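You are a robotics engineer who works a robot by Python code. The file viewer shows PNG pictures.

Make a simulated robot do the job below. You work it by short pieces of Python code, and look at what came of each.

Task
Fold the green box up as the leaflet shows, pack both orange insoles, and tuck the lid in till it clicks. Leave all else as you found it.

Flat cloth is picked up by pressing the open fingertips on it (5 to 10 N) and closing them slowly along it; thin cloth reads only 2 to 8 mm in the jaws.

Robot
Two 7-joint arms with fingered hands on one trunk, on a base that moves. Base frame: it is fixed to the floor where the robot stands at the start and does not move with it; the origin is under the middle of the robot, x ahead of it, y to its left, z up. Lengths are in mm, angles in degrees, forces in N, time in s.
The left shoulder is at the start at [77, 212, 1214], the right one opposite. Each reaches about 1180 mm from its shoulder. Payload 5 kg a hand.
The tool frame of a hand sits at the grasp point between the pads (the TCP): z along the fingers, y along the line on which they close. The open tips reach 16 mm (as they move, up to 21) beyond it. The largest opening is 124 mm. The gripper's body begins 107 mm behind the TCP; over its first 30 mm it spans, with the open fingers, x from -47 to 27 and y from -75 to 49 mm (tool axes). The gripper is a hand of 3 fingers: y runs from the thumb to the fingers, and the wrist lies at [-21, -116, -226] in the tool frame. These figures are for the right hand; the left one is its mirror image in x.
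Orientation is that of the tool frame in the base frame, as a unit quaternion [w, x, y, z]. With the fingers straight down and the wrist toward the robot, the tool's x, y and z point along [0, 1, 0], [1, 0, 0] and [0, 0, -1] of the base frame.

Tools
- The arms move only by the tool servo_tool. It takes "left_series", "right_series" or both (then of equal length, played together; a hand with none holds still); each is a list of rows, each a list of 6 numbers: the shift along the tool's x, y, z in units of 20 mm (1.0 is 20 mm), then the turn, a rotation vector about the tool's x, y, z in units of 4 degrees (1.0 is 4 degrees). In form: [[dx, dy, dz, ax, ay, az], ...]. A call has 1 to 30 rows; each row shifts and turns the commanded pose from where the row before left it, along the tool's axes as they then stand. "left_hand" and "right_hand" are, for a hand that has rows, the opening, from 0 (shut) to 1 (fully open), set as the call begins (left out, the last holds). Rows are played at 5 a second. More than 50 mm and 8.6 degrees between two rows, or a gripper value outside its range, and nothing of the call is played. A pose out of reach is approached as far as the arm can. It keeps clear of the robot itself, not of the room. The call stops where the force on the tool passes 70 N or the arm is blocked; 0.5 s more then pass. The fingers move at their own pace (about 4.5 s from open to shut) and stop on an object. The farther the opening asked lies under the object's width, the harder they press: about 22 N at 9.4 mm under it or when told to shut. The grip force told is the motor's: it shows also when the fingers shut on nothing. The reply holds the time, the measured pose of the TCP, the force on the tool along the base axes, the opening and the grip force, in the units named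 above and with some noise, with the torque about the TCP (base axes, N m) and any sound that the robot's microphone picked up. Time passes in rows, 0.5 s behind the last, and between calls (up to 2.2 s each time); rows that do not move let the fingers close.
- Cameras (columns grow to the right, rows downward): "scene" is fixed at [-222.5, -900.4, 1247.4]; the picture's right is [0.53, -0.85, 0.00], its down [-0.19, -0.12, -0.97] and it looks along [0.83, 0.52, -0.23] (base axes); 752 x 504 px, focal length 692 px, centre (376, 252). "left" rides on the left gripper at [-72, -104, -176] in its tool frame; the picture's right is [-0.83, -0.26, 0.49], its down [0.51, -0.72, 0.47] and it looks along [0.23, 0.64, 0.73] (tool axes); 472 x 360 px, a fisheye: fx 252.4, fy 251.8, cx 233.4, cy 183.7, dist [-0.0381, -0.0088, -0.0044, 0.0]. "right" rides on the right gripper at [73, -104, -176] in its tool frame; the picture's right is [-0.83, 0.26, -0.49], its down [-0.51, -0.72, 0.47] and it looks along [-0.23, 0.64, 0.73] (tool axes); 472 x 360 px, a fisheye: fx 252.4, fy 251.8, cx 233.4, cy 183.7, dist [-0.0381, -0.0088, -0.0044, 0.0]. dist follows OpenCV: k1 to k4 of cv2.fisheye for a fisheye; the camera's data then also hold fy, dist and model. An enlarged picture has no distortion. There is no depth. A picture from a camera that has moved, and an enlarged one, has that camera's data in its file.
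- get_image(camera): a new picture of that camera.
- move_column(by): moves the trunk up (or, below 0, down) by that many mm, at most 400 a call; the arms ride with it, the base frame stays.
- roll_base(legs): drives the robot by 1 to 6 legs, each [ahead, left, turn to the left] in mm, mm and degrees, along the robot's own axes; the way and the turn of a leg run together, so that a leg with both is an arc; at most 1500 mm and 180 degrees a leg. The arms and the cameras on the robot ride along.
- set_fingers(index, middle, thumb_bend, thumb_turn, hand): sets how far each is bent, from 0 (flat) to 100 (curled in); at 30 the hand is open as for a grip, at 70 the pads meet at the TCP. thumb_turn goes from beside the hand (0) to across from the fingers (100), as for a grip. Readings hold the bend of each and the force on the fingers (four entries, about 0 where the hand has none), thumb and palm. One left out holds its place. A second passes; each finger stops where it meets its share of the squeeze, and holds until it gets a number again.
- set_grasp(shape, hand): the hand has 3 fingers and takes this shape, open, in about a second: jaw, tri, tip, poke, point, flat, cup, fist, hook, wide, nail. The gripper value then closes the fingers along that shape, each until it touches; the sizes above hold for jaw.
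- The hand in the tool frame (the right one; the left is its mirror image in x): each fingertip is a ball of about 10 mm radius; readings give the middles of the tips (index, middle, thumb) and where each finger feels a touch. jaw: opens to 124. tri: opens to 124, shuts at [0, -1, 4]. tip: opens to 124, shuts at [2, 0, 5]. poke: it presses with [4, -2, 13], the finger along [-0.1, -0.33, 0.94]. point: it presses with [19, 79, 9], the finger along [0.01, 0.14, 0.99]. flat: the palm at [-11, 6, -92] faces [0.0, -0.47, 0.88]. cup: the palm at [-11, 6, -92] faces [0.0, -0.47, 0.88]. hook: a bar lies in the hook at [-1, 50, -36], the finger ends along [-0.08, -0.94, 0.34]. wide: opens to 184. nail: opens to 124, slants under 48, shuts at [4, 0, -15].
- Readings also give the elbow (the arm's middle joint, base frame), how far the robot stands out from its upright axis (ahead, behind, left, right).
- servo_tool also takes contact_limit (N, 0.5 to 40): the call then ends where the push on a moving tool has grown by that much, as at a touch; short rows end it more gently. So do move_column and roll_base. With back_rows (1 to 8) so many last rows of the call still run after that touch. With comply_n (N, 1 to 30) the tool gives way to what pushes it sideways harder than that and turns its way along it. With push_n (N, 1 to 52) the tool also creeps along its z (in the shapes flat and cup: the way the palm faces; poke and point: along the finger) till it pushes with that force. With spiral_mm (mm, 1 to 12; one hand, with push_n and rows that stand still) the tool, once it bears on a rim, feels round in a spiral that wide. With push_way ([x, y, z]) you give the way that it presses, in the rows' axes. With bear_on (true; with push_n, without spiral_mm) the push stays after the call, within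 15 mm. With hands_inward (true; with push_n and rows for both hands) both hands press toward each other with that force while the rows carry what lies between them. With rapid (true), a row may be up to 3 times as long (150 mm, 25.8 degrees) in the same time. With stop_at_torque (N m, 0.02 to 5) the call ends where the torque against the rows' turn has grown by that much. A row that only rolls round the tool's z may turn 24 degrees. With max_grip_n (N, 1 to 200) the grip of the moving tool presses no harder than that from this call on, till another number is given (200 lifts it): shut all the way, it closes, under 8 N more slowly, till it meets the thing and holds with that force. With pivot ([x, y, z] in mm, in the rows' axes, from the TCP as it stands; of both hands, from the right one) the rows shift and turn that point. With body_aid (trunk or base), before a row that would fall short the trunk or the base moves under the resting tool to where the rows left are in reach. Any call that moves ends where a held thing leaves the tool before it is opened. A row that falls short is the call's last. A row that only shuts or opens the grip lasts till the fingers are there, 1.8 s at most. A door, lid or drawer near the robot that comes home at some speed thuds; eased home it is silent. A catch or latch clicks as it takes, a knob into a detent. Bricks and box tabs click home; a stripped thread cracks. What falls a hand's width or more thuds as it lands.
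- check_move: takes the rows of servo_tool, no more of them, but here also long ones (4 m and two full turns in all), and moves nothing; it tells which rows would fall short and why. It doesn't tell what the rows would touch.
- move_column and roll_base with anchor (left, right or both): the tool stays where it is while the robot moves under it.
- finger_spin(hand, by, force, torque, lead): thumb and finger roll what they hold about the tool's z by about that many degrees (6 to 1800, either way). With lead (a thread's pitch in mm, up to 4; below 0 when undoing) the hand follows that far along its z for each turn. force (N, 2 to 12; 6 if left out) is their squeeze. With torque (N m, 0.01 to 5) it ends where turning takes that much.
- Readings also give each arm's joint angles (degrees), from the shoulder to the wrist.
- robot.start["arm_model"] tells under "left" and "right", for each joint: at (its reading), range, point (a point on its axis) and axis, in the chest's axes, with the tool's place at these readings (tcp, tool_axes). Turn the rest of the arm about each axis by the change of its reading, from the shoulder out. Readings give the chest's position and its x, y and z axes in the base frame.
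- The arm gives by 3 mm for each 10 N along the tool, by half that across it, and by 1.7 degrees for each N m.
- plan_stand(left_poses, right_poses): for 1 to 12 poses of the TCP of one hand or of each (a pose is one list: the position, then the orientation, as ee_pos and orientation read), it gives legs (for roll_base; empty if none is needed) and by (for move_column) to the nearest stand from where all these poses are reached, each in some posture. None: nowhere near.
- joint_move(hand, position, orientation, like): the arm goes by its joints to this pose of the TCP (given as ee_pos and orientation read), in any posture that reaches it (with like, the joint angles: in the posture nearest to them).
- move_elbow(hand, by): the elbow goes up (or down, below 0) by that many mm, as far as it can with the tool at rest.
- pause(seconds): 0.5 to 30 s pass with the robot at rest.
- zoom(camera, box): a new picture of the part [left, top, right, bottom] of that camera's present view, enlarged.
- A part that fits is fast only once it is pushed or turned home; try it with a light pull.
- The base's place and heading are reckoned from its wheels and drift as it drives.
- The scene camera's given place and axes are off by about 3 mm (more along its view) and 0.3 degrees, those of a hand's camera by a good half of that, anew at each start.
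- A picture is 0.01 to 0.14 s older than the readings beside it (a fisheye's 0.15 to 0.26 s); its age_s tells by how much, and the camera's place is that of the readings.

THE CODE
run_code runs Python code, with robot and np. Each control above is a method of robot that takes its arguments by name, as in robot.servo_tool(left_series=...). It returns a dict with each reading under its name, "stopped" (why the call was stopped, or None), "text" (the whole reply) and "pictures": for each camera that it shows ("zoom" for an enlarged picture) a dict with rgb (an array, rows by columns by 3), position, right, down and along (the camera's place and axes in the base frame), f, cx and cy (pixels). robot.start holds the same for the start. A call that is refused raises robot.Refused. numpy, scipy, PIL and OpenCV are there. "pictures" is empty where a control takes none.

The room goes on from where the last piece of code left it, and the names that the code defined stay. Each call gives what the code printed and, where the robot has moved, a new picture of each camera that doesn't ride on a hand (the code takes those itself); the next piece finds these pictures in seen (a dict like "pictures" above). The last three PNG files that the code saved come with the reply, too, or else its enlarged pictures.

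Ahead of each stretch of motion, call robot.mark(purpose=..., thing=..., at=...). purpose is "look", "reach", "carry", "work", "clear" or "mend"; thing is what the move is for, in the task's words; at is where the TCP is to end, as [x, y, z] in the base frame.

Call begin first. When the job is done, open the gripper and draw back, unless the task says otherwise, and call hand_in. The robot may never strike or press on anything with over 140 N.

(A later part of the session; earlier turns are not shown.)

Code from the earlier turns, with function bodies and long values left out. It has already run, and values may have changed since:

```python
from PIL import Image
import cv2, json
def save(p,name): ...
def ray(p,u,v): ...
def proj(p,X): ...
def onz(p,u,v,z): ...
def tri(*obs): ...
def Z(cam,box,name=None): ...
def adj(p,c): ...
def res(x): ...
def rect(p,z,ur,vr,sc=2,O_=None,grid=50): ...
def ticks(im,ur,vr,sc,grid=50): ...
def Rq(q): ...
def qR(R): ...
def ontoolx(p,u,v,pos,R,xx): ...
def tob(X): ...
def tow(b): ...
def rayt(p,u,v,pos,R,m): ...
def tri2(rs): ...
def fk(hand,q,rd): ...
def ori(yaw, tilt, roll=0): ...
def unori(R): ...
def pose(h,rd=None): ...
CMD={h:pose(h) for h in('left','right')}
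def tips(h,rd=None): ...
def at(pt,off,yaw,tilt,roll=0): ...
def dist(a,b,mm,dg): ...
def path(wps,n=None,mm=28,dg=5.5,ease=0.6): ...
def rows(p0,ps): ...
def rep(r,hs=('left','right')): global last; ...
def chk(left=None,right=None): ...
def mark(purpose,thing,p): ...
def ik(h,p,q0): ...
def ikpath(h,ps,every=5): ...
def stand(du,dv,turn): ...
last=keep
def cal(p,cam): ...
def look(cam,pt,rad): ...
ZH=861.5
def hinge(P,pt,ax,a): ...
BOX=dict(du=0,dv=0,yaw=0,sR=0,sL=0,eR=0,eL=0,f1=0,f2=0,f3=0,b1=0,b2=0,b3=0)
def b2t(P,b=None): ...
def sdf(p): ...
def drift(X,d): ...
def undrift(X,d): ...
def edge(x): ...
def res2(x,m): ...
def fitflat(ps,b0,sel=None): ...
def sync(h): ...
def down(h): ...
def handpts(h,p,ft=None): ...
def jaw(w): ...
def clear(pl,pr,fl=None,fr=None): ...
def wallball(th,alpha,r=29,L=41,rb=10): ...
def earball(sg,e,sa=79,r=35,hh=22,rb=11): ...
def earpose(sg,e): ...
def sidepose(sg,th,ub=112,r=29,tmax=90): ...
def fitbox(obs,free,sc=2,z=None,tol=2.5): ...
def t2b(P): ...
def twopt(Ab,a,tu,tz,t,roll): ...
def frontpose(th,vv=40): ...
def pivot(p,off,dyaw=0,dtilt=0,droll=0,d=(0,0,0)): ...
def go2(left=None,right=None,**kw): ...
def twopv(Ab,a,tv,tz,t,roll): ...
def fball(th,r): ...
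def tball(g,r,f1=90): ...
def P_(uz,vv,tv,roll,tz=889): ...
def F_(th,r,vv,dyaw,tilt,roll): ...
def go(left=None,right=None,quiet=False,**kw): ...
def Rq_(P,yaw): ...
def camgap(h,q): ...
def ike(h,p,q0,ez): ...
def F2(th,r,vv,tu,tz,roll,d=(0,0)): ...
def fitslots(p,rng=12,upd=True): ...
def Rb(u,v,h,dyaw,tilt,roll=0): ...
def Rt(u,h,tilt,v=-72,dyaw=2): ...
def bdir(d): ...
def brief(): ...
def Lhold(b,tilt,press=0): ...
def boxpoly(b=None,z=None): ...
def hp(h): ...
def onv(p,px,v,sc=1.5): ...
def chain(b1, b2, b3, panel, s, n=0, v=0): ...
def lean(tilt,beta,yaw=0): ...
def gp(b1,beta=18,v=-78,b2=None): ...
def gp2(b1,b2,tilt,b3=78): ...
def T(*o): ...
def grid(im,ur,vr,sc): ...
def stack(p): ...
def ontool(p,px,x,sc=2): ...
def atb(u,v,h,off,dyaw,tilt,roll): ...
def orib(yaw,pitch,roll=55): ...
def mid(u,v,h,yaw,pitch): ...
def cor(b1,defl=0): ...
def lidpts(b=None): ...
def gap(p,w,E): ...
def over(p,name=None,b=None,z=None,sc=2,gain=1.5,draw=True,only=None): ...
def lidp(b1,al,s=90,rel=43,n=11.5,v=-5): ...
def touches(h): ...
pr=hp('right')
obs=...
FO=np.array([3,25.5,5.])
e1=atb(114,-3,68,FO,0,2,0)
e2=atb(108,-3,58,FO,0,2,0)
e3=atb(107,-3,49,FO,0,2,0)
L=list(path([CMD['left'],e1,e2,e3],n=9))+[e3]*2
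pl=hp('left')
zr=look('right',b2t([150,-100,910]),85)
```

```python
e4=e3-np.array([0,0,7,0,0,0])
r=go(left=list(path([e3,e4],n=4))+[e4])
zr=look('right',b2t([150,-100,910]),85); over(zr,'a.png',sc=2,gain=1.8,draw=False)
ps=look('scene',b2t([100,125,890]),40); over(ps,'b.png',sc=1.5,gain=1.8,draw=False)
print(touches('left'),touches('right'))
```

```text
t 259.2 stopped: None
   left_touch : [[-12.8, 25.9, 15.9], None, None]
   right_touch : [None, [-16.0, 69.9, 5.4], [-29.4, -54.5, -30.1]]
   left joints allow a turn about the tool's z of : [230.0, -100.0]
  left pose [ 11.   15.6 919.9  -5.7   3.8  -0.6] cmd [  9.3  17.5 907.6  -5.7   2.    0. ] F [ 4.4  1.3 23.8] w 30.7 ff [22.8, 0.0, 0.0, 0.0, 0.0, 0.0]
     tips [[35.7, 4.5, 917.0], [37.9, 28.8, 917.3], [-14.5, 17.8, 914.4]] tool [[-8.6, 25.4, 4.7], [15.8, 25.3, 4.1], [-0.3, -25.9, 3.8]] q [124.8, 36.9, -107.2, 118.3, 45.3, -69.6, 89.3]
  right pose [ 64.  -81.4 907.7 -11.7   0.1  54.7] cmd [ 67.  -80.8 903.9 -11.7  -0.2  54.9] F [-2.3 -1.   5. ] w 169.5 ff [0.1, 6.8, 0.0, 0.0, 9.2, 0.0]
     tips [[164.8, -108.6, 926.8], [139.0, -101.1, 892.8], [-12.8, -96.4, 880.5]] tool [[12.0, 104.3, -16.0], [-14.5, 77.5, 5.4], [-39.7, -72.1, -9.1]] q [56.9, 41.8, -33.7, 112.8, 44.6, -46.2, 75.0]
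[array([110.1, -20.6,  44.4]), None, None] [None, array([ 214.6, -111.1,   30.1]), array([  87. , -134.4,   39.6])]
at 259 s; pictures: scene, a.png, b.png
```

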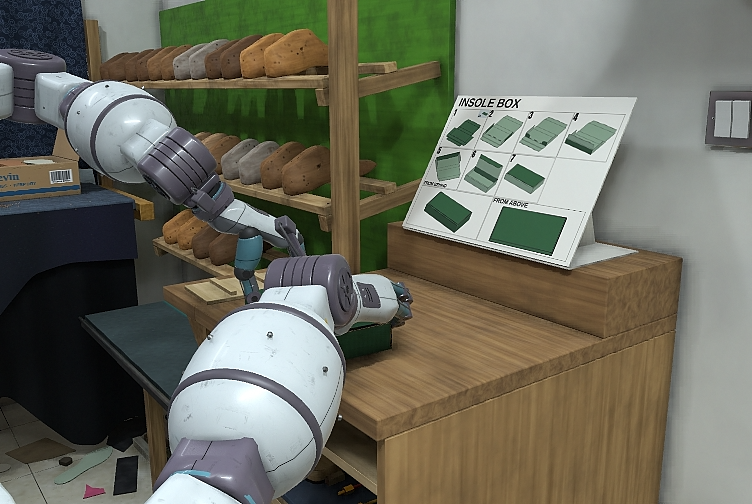

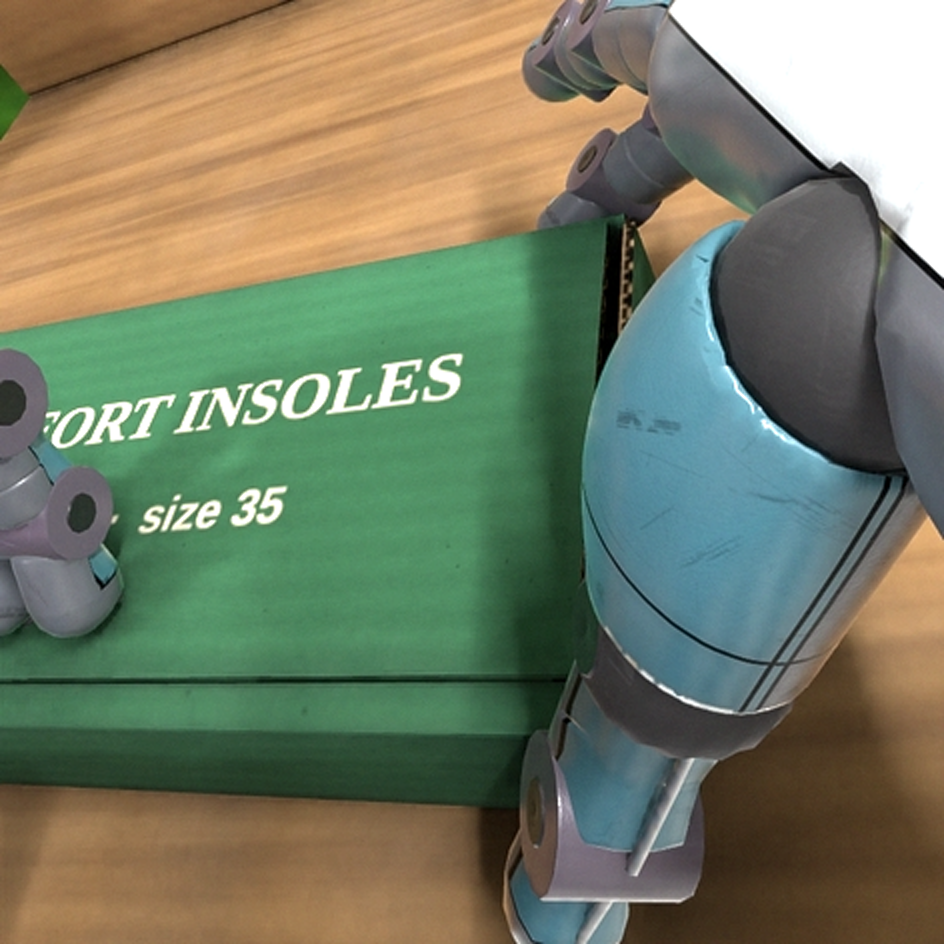

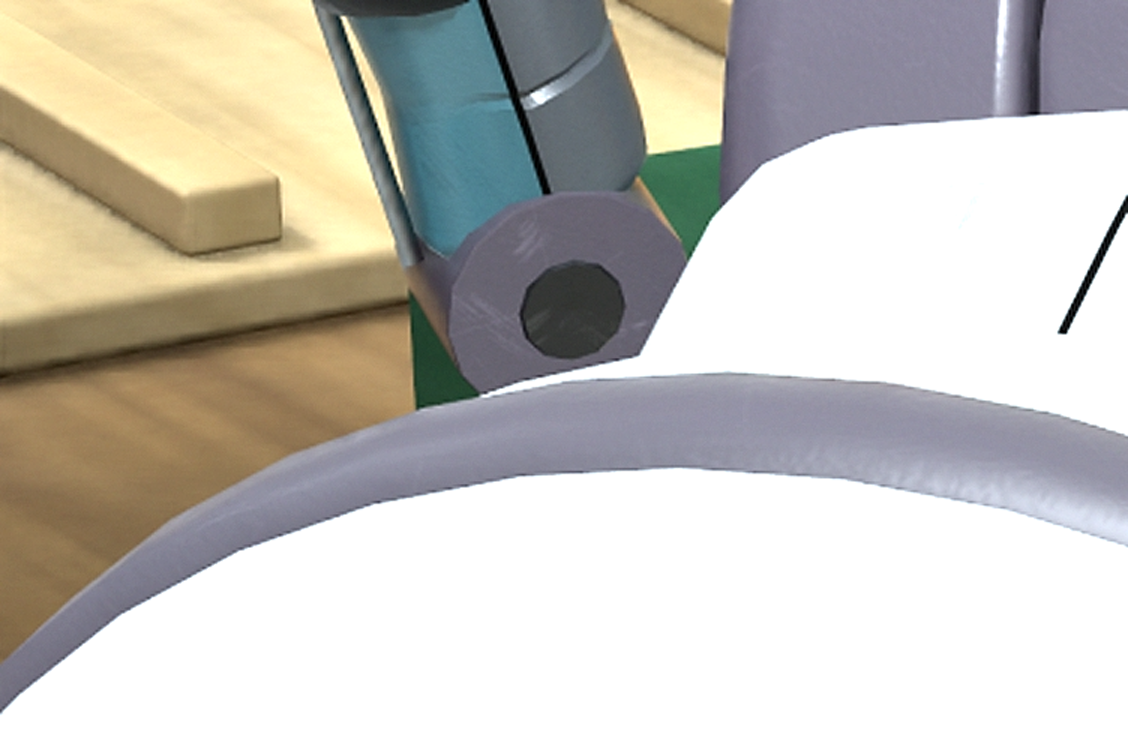

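```python
print([l for l in r['text'].split('\n') if 'hear' in l or 'sound' in l])
zl=look('left',b2t([120,-125,904]),40); over(zl,'a.png',sc=2,gain=2.0,draw=False)
zl2=look('left',b2t([98,128,904]),22); over(zl2,'b.png',sc=2,gain=2.5,draw=False)
zr=look('right',b2t([96,-110,904]),22); over(zr,'c.png',sc=2,gain=2.0,draw=False)
print(t2b(tob(zl['position'])),t2b(tob(zr['position'])))
```

```text
[]
[ -30.6  -77.8 1088.4] [  31.3 -189.6 1070.3]
at 259 s; pictures: a.png, b.png, c.png
```

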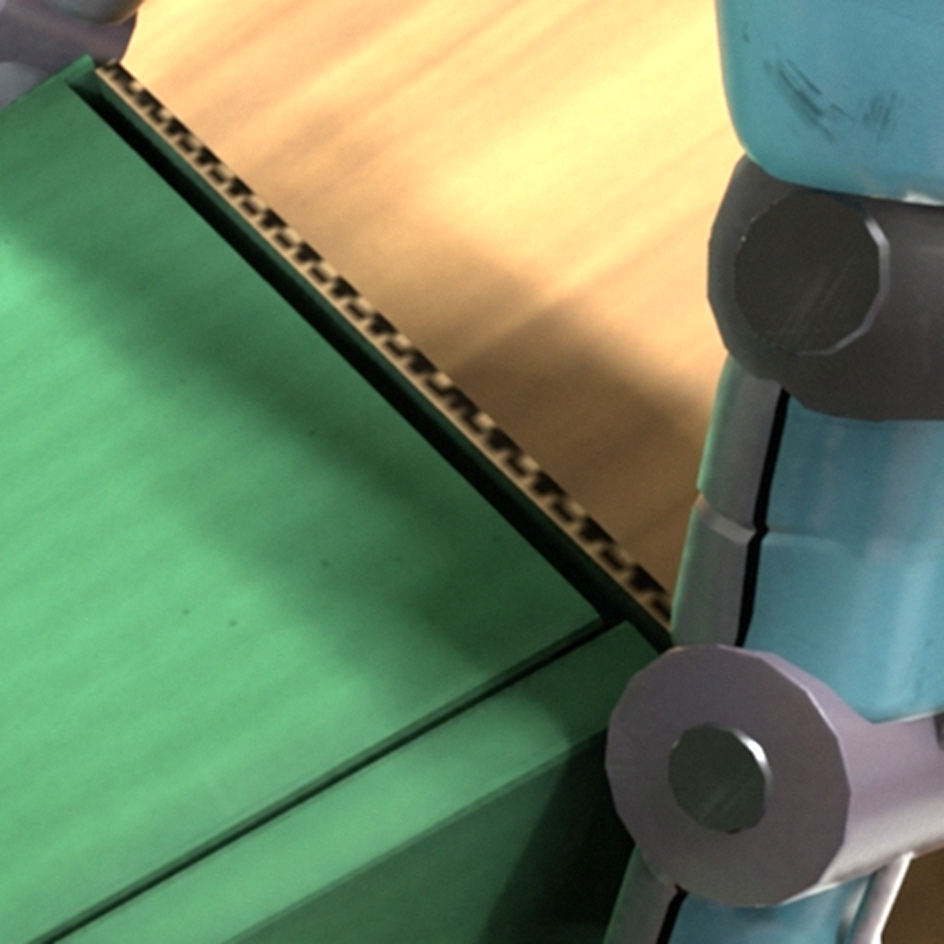

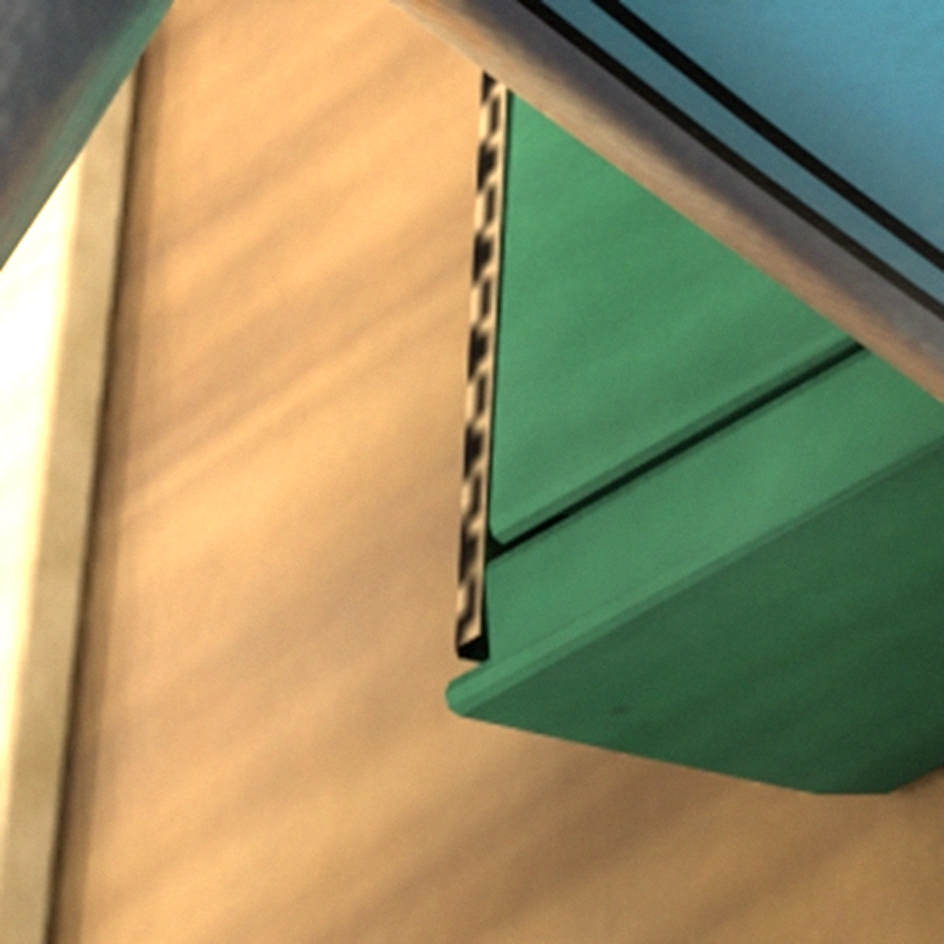

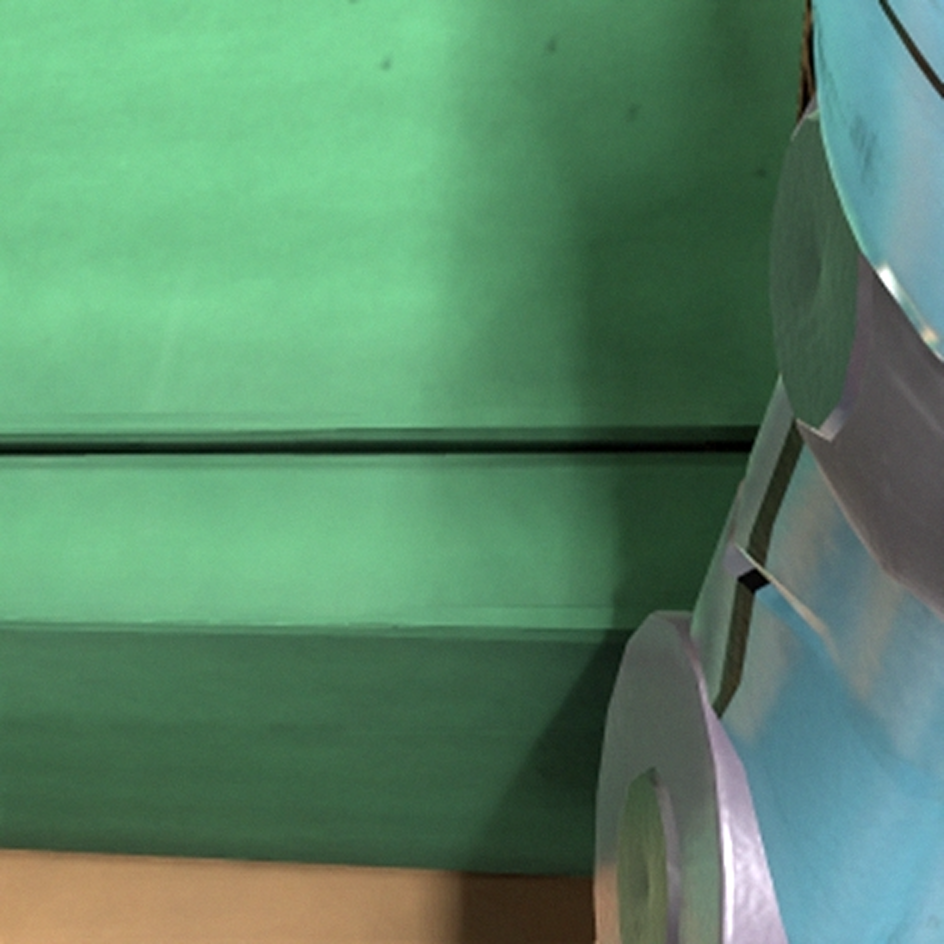

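```python
def rectb(p,h,ur,vr,sc):
    us=np.arange(ur[1],ur[0],-1/sc); vs=np.arange(vr[1],vr[0],-1/sc)
    UU,VV=np.meshgrid(us,vs,indexing='ij')
    X=tow(b2t(np.c_[UU.ravel(),VV.ravel(),np.full(UU.size,ZH+h)]))
    px=proj(p,X).reshape(*UU.shape,2).astype(np.float32)
    return cv2.remap(np.asarray(p['rgb']).astype(np.uint8),px[...,0],px[...,1],cv2.INTER_CUBIC)
za=look('left',b2t([150,-128,904]),50); zb=look('left',b2t([115,128,904]),30); zc=look('right',b2t([150,128,904]),65)
ims=[rectb(zb,43,(78,218),(115,145),8),rectb(zc,43,(78,218),(115,145),8),rectb(za,43,(78,218),(-145,-115),8),rectb(look('right',b2t([170,-128,904]),45),43,(78,218),(-145,-115),8)]
Image.fromarray(np.clip(np.hstack(ims)*2.0,0,255).astype(np.uint8)).save('a.png')
```

```text
at 259 s; pictures: a.png
```

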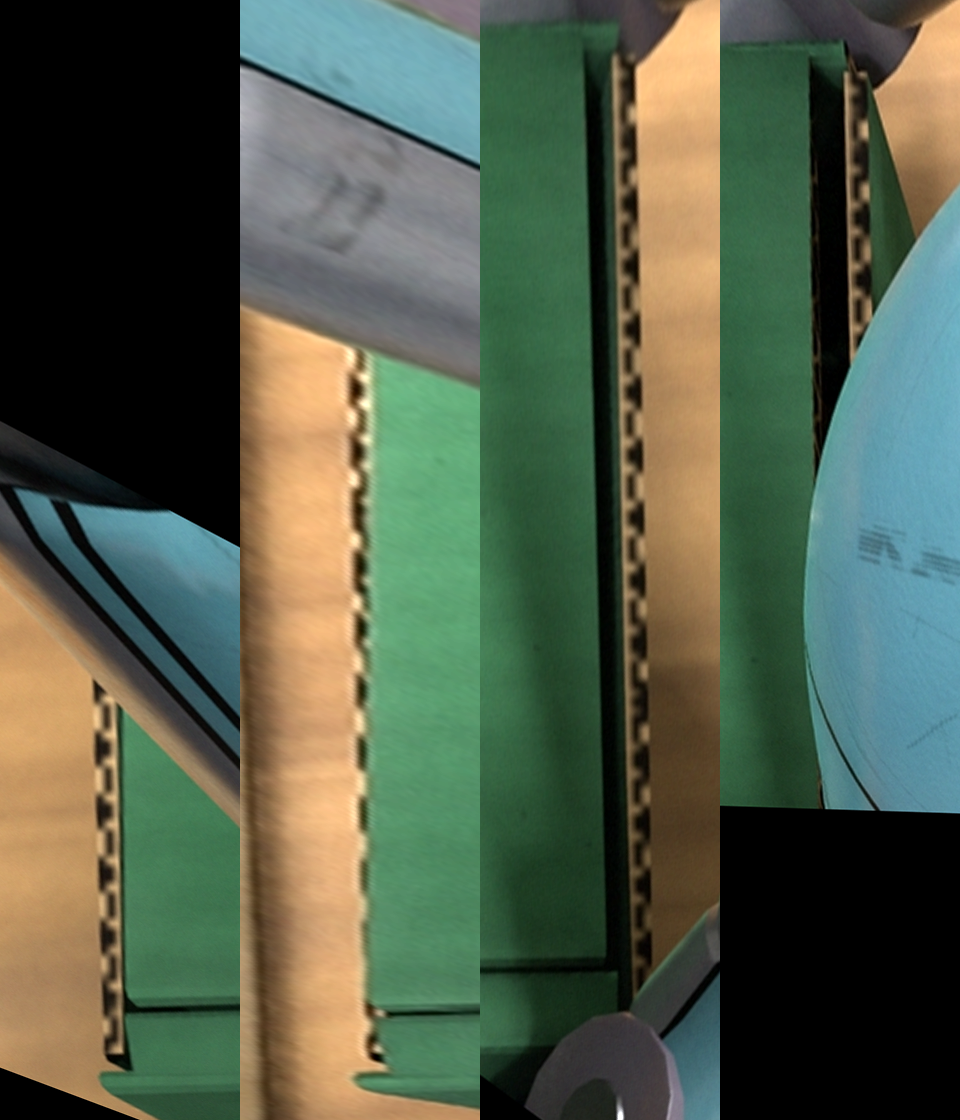

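```python
e5=np.r_[e3[:2]+bdir([5,0,0])[:2],923.5,e3[3:]]
mark('mend','green box lid',e5)
r=go2(left=path([CMD['left'],e3+[0,0,5,0,0,0],e5],n=3),right=[CMD['right']]*3)
r=robot.set_fingers(middle=24,hand='right'); rep(r)
print(touches('left'),touches('right'))
zl2=look('left',b2t([100,122,904]),22); over(zl2,'b.png',sc=2,gain=3,draw=False)
zl=look('left',b2t([100,-120,904]),22); over(zl,'a.png',sc=2,gain=3,draw=False)
zr=look('right',b2t([100,-115,900]),22); over(zr,'c.png',sc=2,gain=3,draw=False)
```

```text
t 260.3 stopped: None
   right_touch : [None, [-16.1, 69.9, 4.5], [-28.9, -54.3, -30.7]]
   left joints allow a turn about the tool's z of : [230.0, -100.0]
   right joints allow a turn about the tool's z of : [120.0, -30.0]
t 260.3 stopped: None
   right_touch : [None, [-16.1, 69.9, 4.5], [-28.9, -54.3, -30.7]]
   left joints allow a turn about the tool's z of : [230.0, -100.0]
   right joints allow a turn about the tool's z of : [120.0, -30.0]
  left pose [ 15.3  17.5 923.3  -5.9   2.1  -0.1] cmd [ 14.3  17.  923.5  -5.7   2.    0. ] F [0.  0.2 0.2] w 30.2 ff [0.0, 0.1, 0.0, 0.1, 0.0, 0.0]
     tips [[37.8, 5.8, 918.9], [42.2, 30.6, 920.1], [-10.3, 19.8, 918.6]] tool [[-9.3, 23.4, 5.3], [15.8, 25.3, 4.1], [-0.3, -25.9, 3.8]] q [125.6, 36.4, -107.3, 117.2, 48.2, -69.4, 87.6]
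  right pose [ 64.2 -82.9 907.8 -11.5  -0.   54.6] cmd [ 67.  -80.8 903.9 -11.7  -0.2  54.9] F [-2.  -0.   6.2] w 169.8 ff [0.0, 6.5, 0.0, 0.0, 9.4, 0.0]
     tips [[165.2, -109.7, 926.8], [139.4, -102.3, 892.8], [-12.5, -98.3, 880.7]] tool [[12.0, 104.3, -16.0], [-14.5, 77.5, 5.4], [-39.7, -72.1, -9.1]] q [56.9, 41.8, -33.7, 112.8, 44.6, -46.2, 75.0]
t 261.2 stopped: None
   left_mean force : [-0.05, 0.29, 0.37]
   left_touch : [[-14.2, 26.8, 16.1], None, None]
   right_mean force : [-0.89, 0.0, 1.35]
   right_touch : [None, None, [-25.1, -52.6, -31.3]]
  left pose [ 15.2  18.1 922.7  -5.9   2.1  -0.1] cmd [ 14.3  17.  923.5  -5.7   2.    0. ] F [-0.4  0.2  0.7] w 30.9 ff [0.6, 0.0, 0.1, 0.0, 0.0, 0.0]
     tips [[39.7, 7.4, 918.6], [42.1, 31.2, 919.5], [-10.5, 20.4, 918.0]] tool [[-8.1, 25.3, 5.0], [15.8, 25.3, 4.1], [-0.3, -25.9, 3.8]] q [125.7, 36.4, -107.3, 117.2, 48.2, -69.5, 87.5]
  right pose [ 67.2 -80.5 905.2 -12.1  -0.6  54.8] cmd [ 67.  -80.8 903.9 -11.7  -0.2  54.9] F [ 0.6 -1.  -0.1] w 169.9 ff [0.0, 0.1, 0.0, 0.0, 0.4, 0.1]
     tips [[168.3, -107.5, 923.6], [148.0, -102.9, 890.3], [-9.7, -95.8, 878.5]] tool [[12.0, 104.3, -16.0], [-15.0, 83.7, 3.6], [-39.7, -72.1, -9.1]] q [56.9, 41.7, -33.8, 112.4, 45.1, -45.9, 74.6]
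[array([114.5, -19.1,  46.1]), None, None] [None, None, array([  92.3, -132.2,   41.6])]
at 261 s; pictures: scene, b.png, a.png, c.png
```

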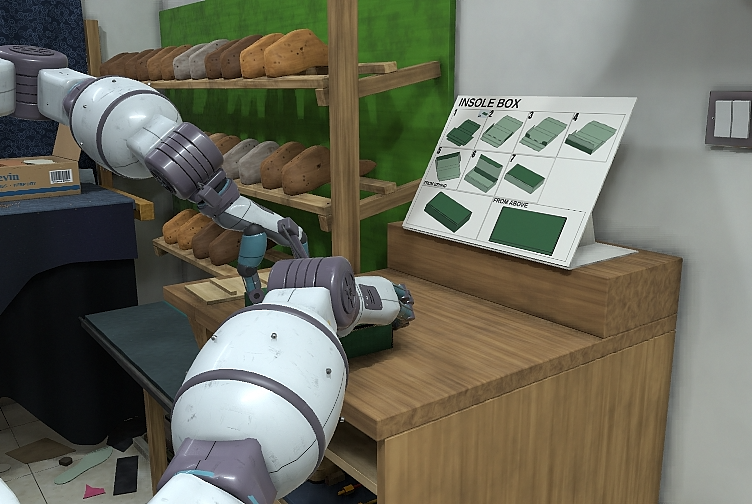

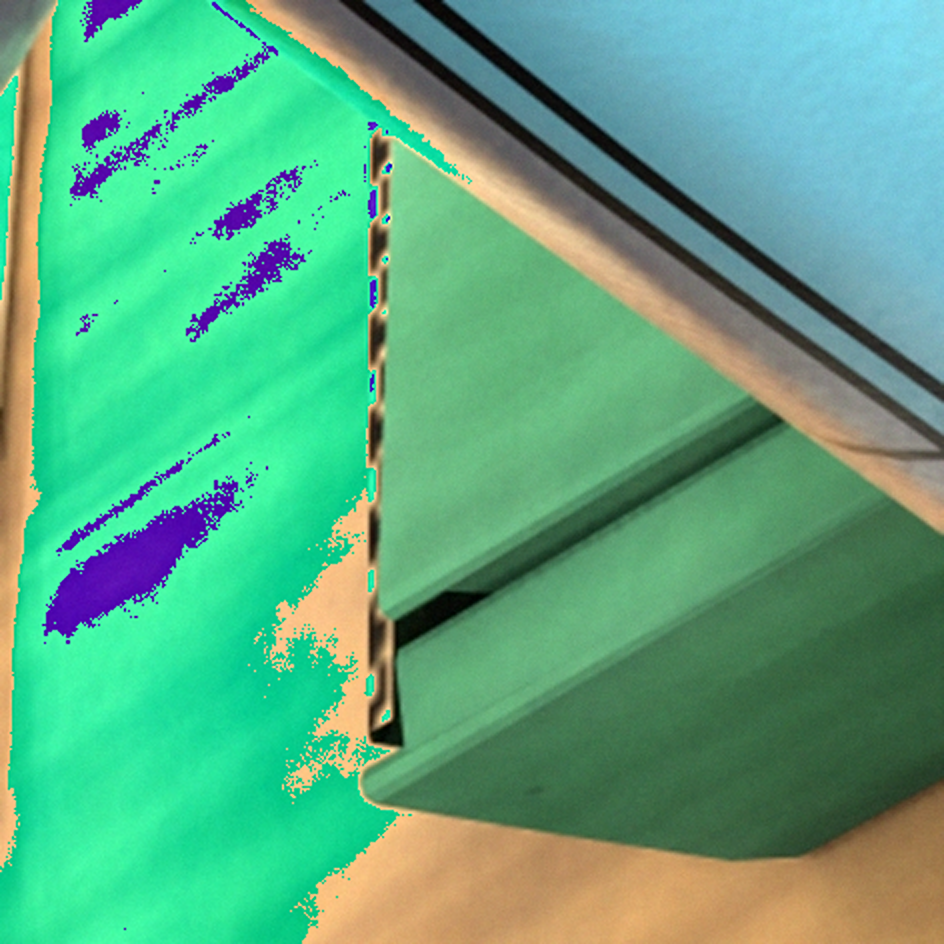

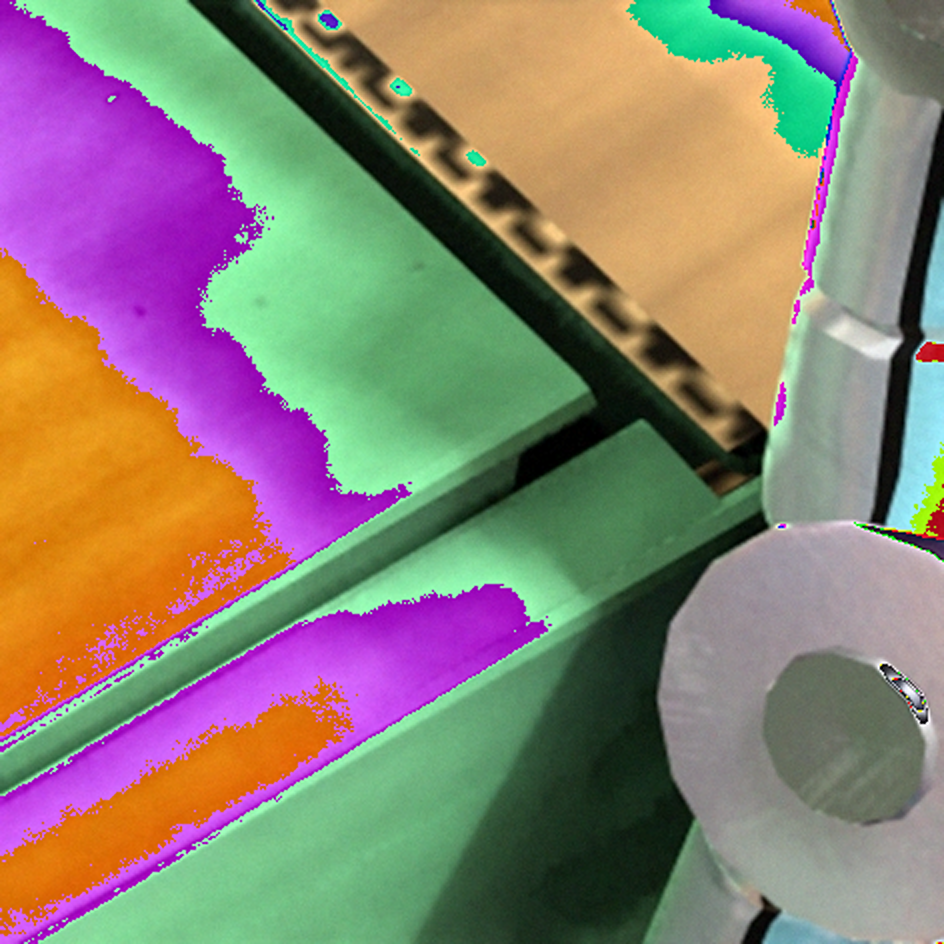

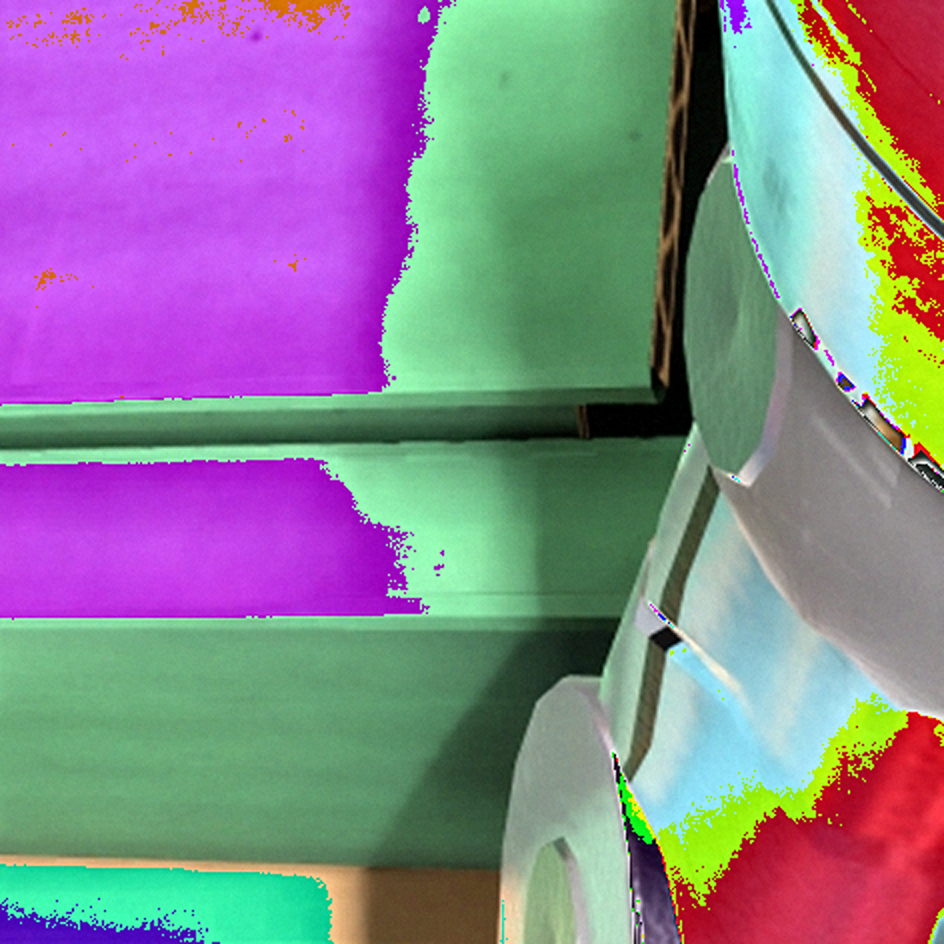

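```python
r=robot.pause(seconds=1.0); rep(r)
print(touches('left'),touches('right'))
def strips(name):
    za=look('left',b2t([150,-128,904]),50); zb=look('left',b2t([115,128,904]),30); zc=look('right',b2t([150,128,904]),65)
    ims=[rectb(zb,43,(78,228),(115,145),7),rectb(zc,43,(78,228),(115,145),7),rectb(za,43,(78,228),(-145,-110),7),rectb(look('right',b2t([150,-128,904]),65),43,(78,228),(-145,-110),7)]
    Image.fromarray(np.clip(np.hstack(ims)*2.0,0,255).astype(np.uint8)).save(name)
strips('a.png')
pl=hp('left'); over(pl,'b.png',gain=1.6,draw=False)
```

```text
t 262.2 stopped: None
   left_mean force : [0.06, 0.19, 0.96]
   left_touch : [[-13.7, 26.8, 17.0], None, None]
   right_mean force : [-0.4, 0.15, 0.21]
   right_touch : [None, None, [-26.7, -53.2, -31.9]]
  left pose [ 15.   18.  922.7  -5.9   2.1  -0.1] cmd [ 14.3  17.  923.5  -5.7   2.    0. ] F [-0.2  0.7  0.8] w 30.2 ff [1.1, 0.1, 0.1, 0.0, 0.0, 0.0]
     tips [[39.5, 7.4, 918.6], [41.9, 31.1, 919.5], [-10.6, 20.3, 918.0]] tool [[-8.1, 25.3, 5.0], [15.8, 25.3, 4.1], [-0.3, -25.9, 3.8]] q [125.6, 36.4, -107.3, 117.2, 48.2, -69.4, 87.5]
  right pose [ 67.1 -80.6 905.1 -12.1  -0.6  54.8] cmd [ 67.  -80.8 903.9 -11.7  -0.2  54.9] F [-0.4  0.1 -0.3] w 169.8 ff [0.1, 0.1, 0.0, 0.0, 0.5, 0.1]
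     tips [[168.2, -107.5, 923.5], [147.9, -102.9, 890.2], [-9.8, -95.8, 878.4]] tool [[12.0, 104.3, -16.0], [-15.0, 83.7, 3.6], [-39.7, -72.1, -9.1]] q [56.9, 41.7, -33.8, 112.4, 45.1, -45.9, 74.6]
[array([114.3, -18.7,  45.2]), None, None] [None, None, array([  91.4, -133.6,   40.5])]
at 262 s; pictures: scene, a.png, b.png
```

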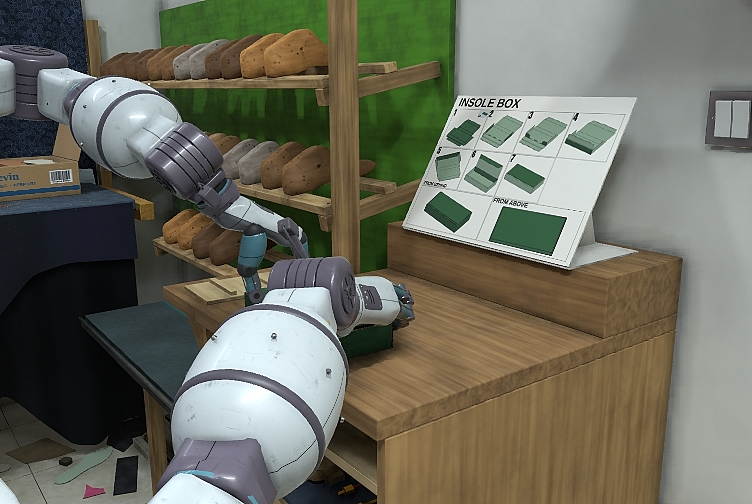

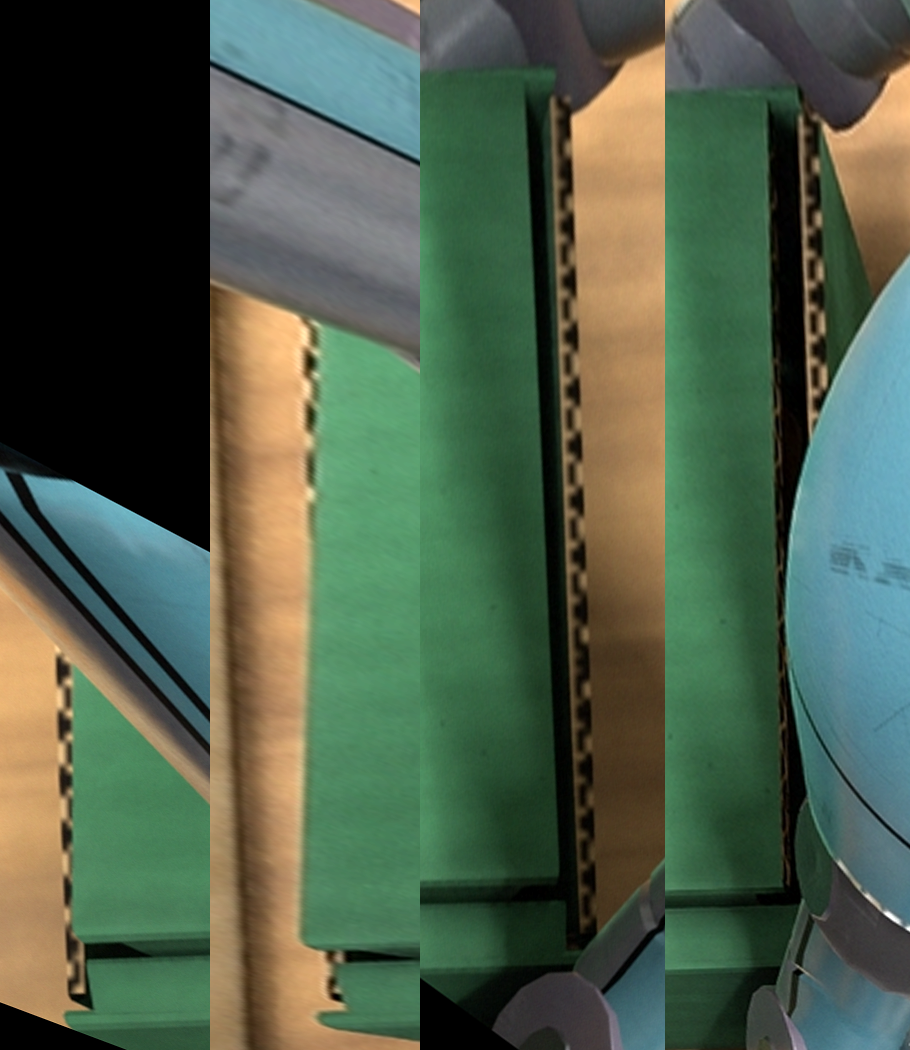

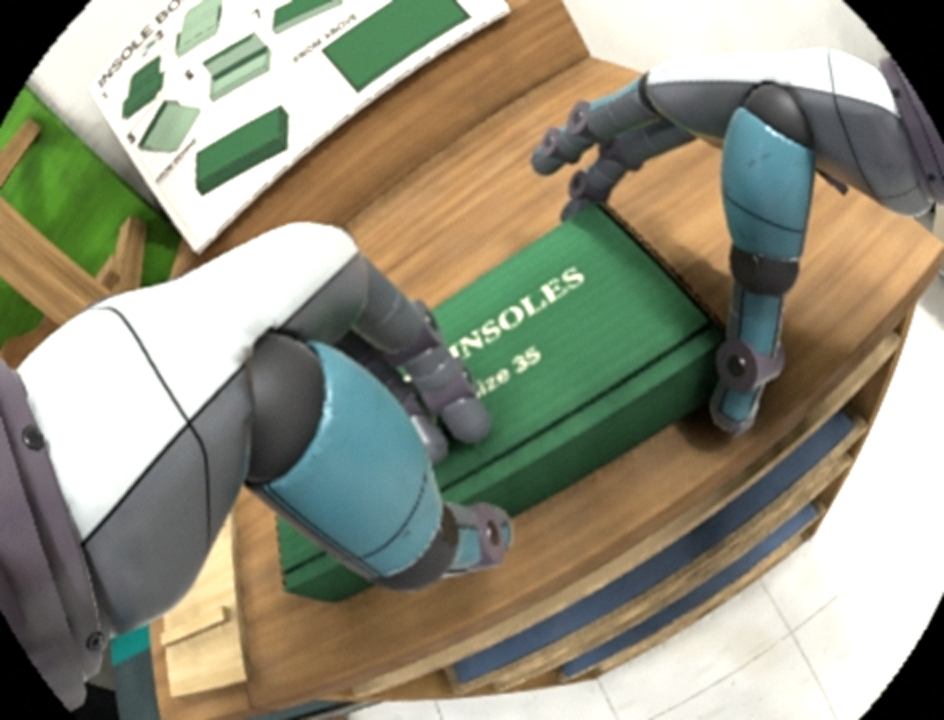

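```python
e6=e5.copy(); e6[2]=912; e6+=bdir([-1,6,0])
mark('work','green box lid',e6)
r=go(left=list(path([e5,e6],n=5))+[e6])
print(touches('left'),touches('right'))
strips('a.png')
```

```text
t 263.9 stopped: None
   left_touch : [[-13.3, 26.4, 16.1], [13.9, 21.5, 16.3], None]
   left joints allow a turn about the tool's z of : [230.0, -100.0]
   heard : click
  left pose [ 15.2  21.9 918.8  -6.1   2.8  -0.4] cmd [ 13.9  23.  912.   -5.7   2.    0. ] F [ 0.8 -3.8 11.3] w 30.1 ff [8.7, 2.9, 0.1, 0.0, 0.1, 0.0]
     tips [[39.8, 10.4, 915.6], [42.0, 34.2, 914.6], [-10.4, 24.4, 913.7]] tool [[-8.8, 25.5, 4.5], [15.1, 25.1, 5.3], [-0.3, -25.9, 3.8]] q [124.9, 37.3, -107.3, 117.6, 46.5, -68.7, 87.6]
  right pose [ 66.  -81.5 904.9 -11.9  -0.4  54.9] cmd [ 67.  -80.8 903.9 -11.7  -0.2  54.9] F [0.6 0.  0.1] w 169.3 ff [0.0, 0.0, 0.1, 0.1, 0.0, 0.1]
     tips [[167.5, -107.8, 924.4], [147.9, -105.4, 889.3], [-10.8, -96.7, 877.9]] tool [[13.2, 104.7, -15.8], [-16.5, 85.1, 3.1], [-39.7, -72.1, -9.1]] q [56.8, 41.7, -33.9, 112.3, 45.1, -45.8, 74.6]
[array([113.9, -14.5,  42.6]), array([109.2,  12.7,  42. ]), None] []
at 264 s; pictures: scene, a.png
```

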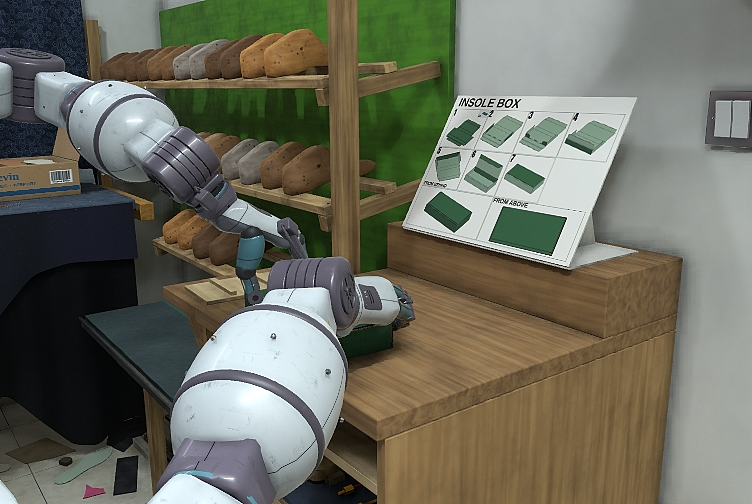

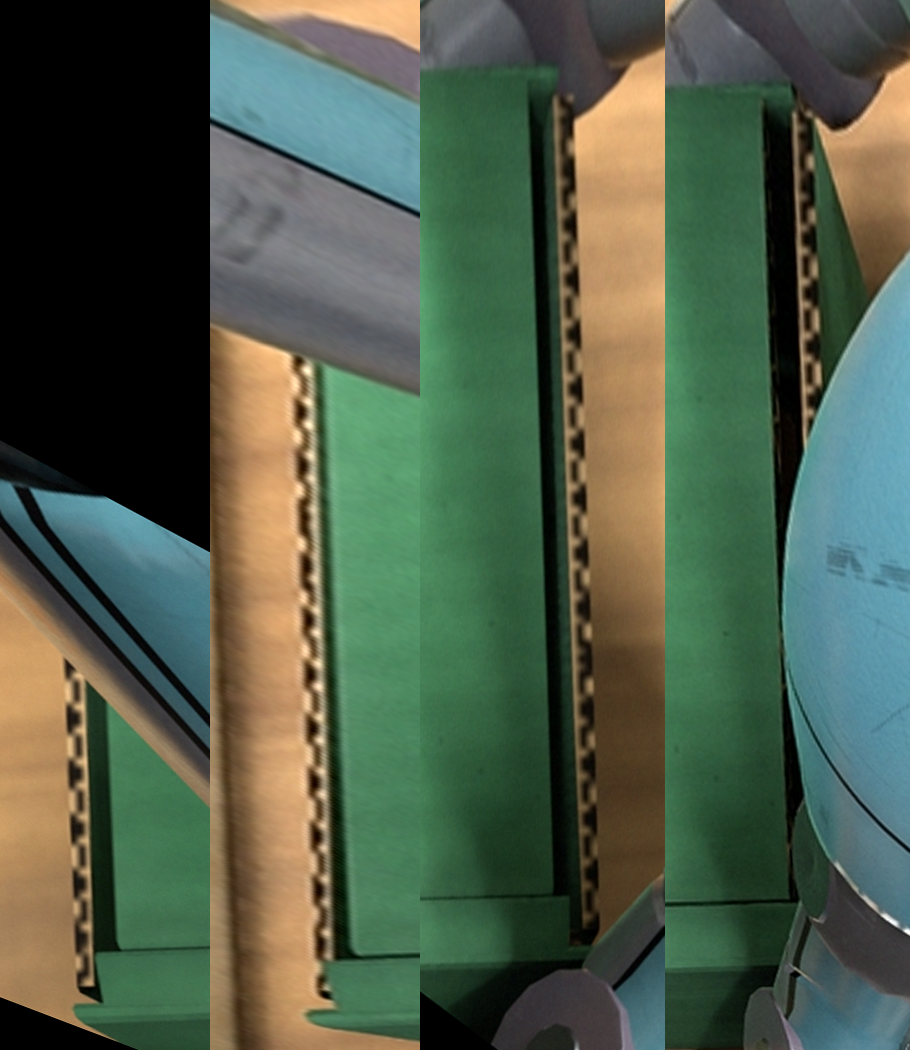

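```python
c=CMD['right']; ro=c+bdir([-4,-115,95]); ro[5]-=12
lo=CMD['left']+np.array([-15,25,125,0,0,0])
mark('clear','green box',ro)
R=list(path([c,c+bdir([-3,-42,32]),ro],n=14))
r=go2(left=[CMD['left']]*3+list(path([CMD['left'],CMD['left']+[0,0,14,0,0,0]],n=3)),right=R[:6])
r=go2(left=path([CMD['left'],lo],n=8),right=R[6:],lh=1,rh=1)
pl=hp('left'); over(pl,'b.png',gain=1.3,draw=False); pr=hp('right'); over(pr,'c.png',gain=1.3,draw=False)
zr=look('right',b2t([150,-60,885]),110); over(zr,'a.png',sc=2,gain=1.6,draw=False)
```

```text
t 265.5 stopped: None
   left joints allow a turn about the tool's z of : [230.0, -100.0]
   right joints allow a turn about the tool's z of : [120.0, -20.0]
t 265.5 stopped: None
   left joints allow a turn about the tool's z of : [230.0, -100.0]
   right joints allow a turn about the tool's z of : [120.0, -20.0]
  left pose [ 15.   24.9 924.2  -5.9   2.2   0. ] cmd [ 13.9  23.  926.   -5.7   2.    0. ] F [-0.3 -0.   0. ] w 30.1 ff [0.0, 0.1, 0.0, 0.0, 0.0, 0.0]
     tips [[39.4, 14.0, 920.1], [42.0, 38.2, 919.9], [-10.6, 27.2, 919.4]] tool [[-8.3, 25.2, 5.1], [16.0, 25.3, 5.3], [-0.3, -25.9, 3.8]] q [125.9, 37.2, -107.5, 117.6, 48.3, -69.1, 87.1]
  right pose [  59.4 -129.3  943.1  -11.8   -0.4   54.8] cmd [  59.  -128.5  940.9  -11.7   -0.2   54.8] F [0.9 0.2 0.4] w 171.0 ff [0.0, 0.0, 0.0, 0.0, 0.1, 0.0]
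     tips [[162.8, -155.4, 963.5], [141.3, -153.1, 927.5], [-17.4, -144.7, 916.2]] tool [[14.1, 106.4, -16.0], [-16.5, 85.1, 3.1], [-39.7, -72.1, -9.1]] q [57.2, 47.5, -30.8, 114.4, 52.3, -46.0, 72.8]
t 267.6 stopped: None
   left joints allow a turn about the tool's z of : [230.0, -100.0]
   right joints allow a turn about the tool's z of : [120.0, -220.0]
t 267.6 stopped: None
   left joints allow a turn about the tool's z of : [230.0, -100.0]
   right joints allow a turn about the tool's z of : [120.0, -220.0]
  left pose [  -2.9   47.3 1035.    -5.9    2.2    0. ] cmd [  -1.1   48.  1037.    -5.7    2.     0. ] F [ 0.5 -0.7 -0.9] w 117.9 ff [0.0, 0.1, 0.0, 0.0, 0.0, 0.0]
     tips [[64.9, 31.4, 1033.2], [69.1, 56.1, 1032.7], [-75.7, 54.2, 1030.0]] tool [[-8.9, 69.0, 4.4], [16.1, 70.6, 5.0], [-0.7, -73.2, 2.2]] q [134.5, 41.7, -102.9, 121.5, 59.8, -72.8, 81.4]
  right pose [  50.7 -195.8 1000.8  -11.8   -0.5   42.9] cmd [  51.6 -194.9  998.9  -11.7   -0.2   42.9] F [0.  0.  0.3] w 183.0 ff [0.0, 0.0, 0.0, 0.0, 0.0, 0.0]
     tips [[148.7, -221.9, 1019.9], [145.2, -239.6, 1003.0], [-51.8, -189.1, 1014.8]] tool [[8.9, 101.1, -18.7], [-15.8, 101.3, -18.6], [-1.0, -101.9, -19.1]] q [65.7, 55.1, -31.0, 116.5, 58.6, -58.2, 69.5]
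at 268 s; pictures: scene, b.png, c.png, a.png
```

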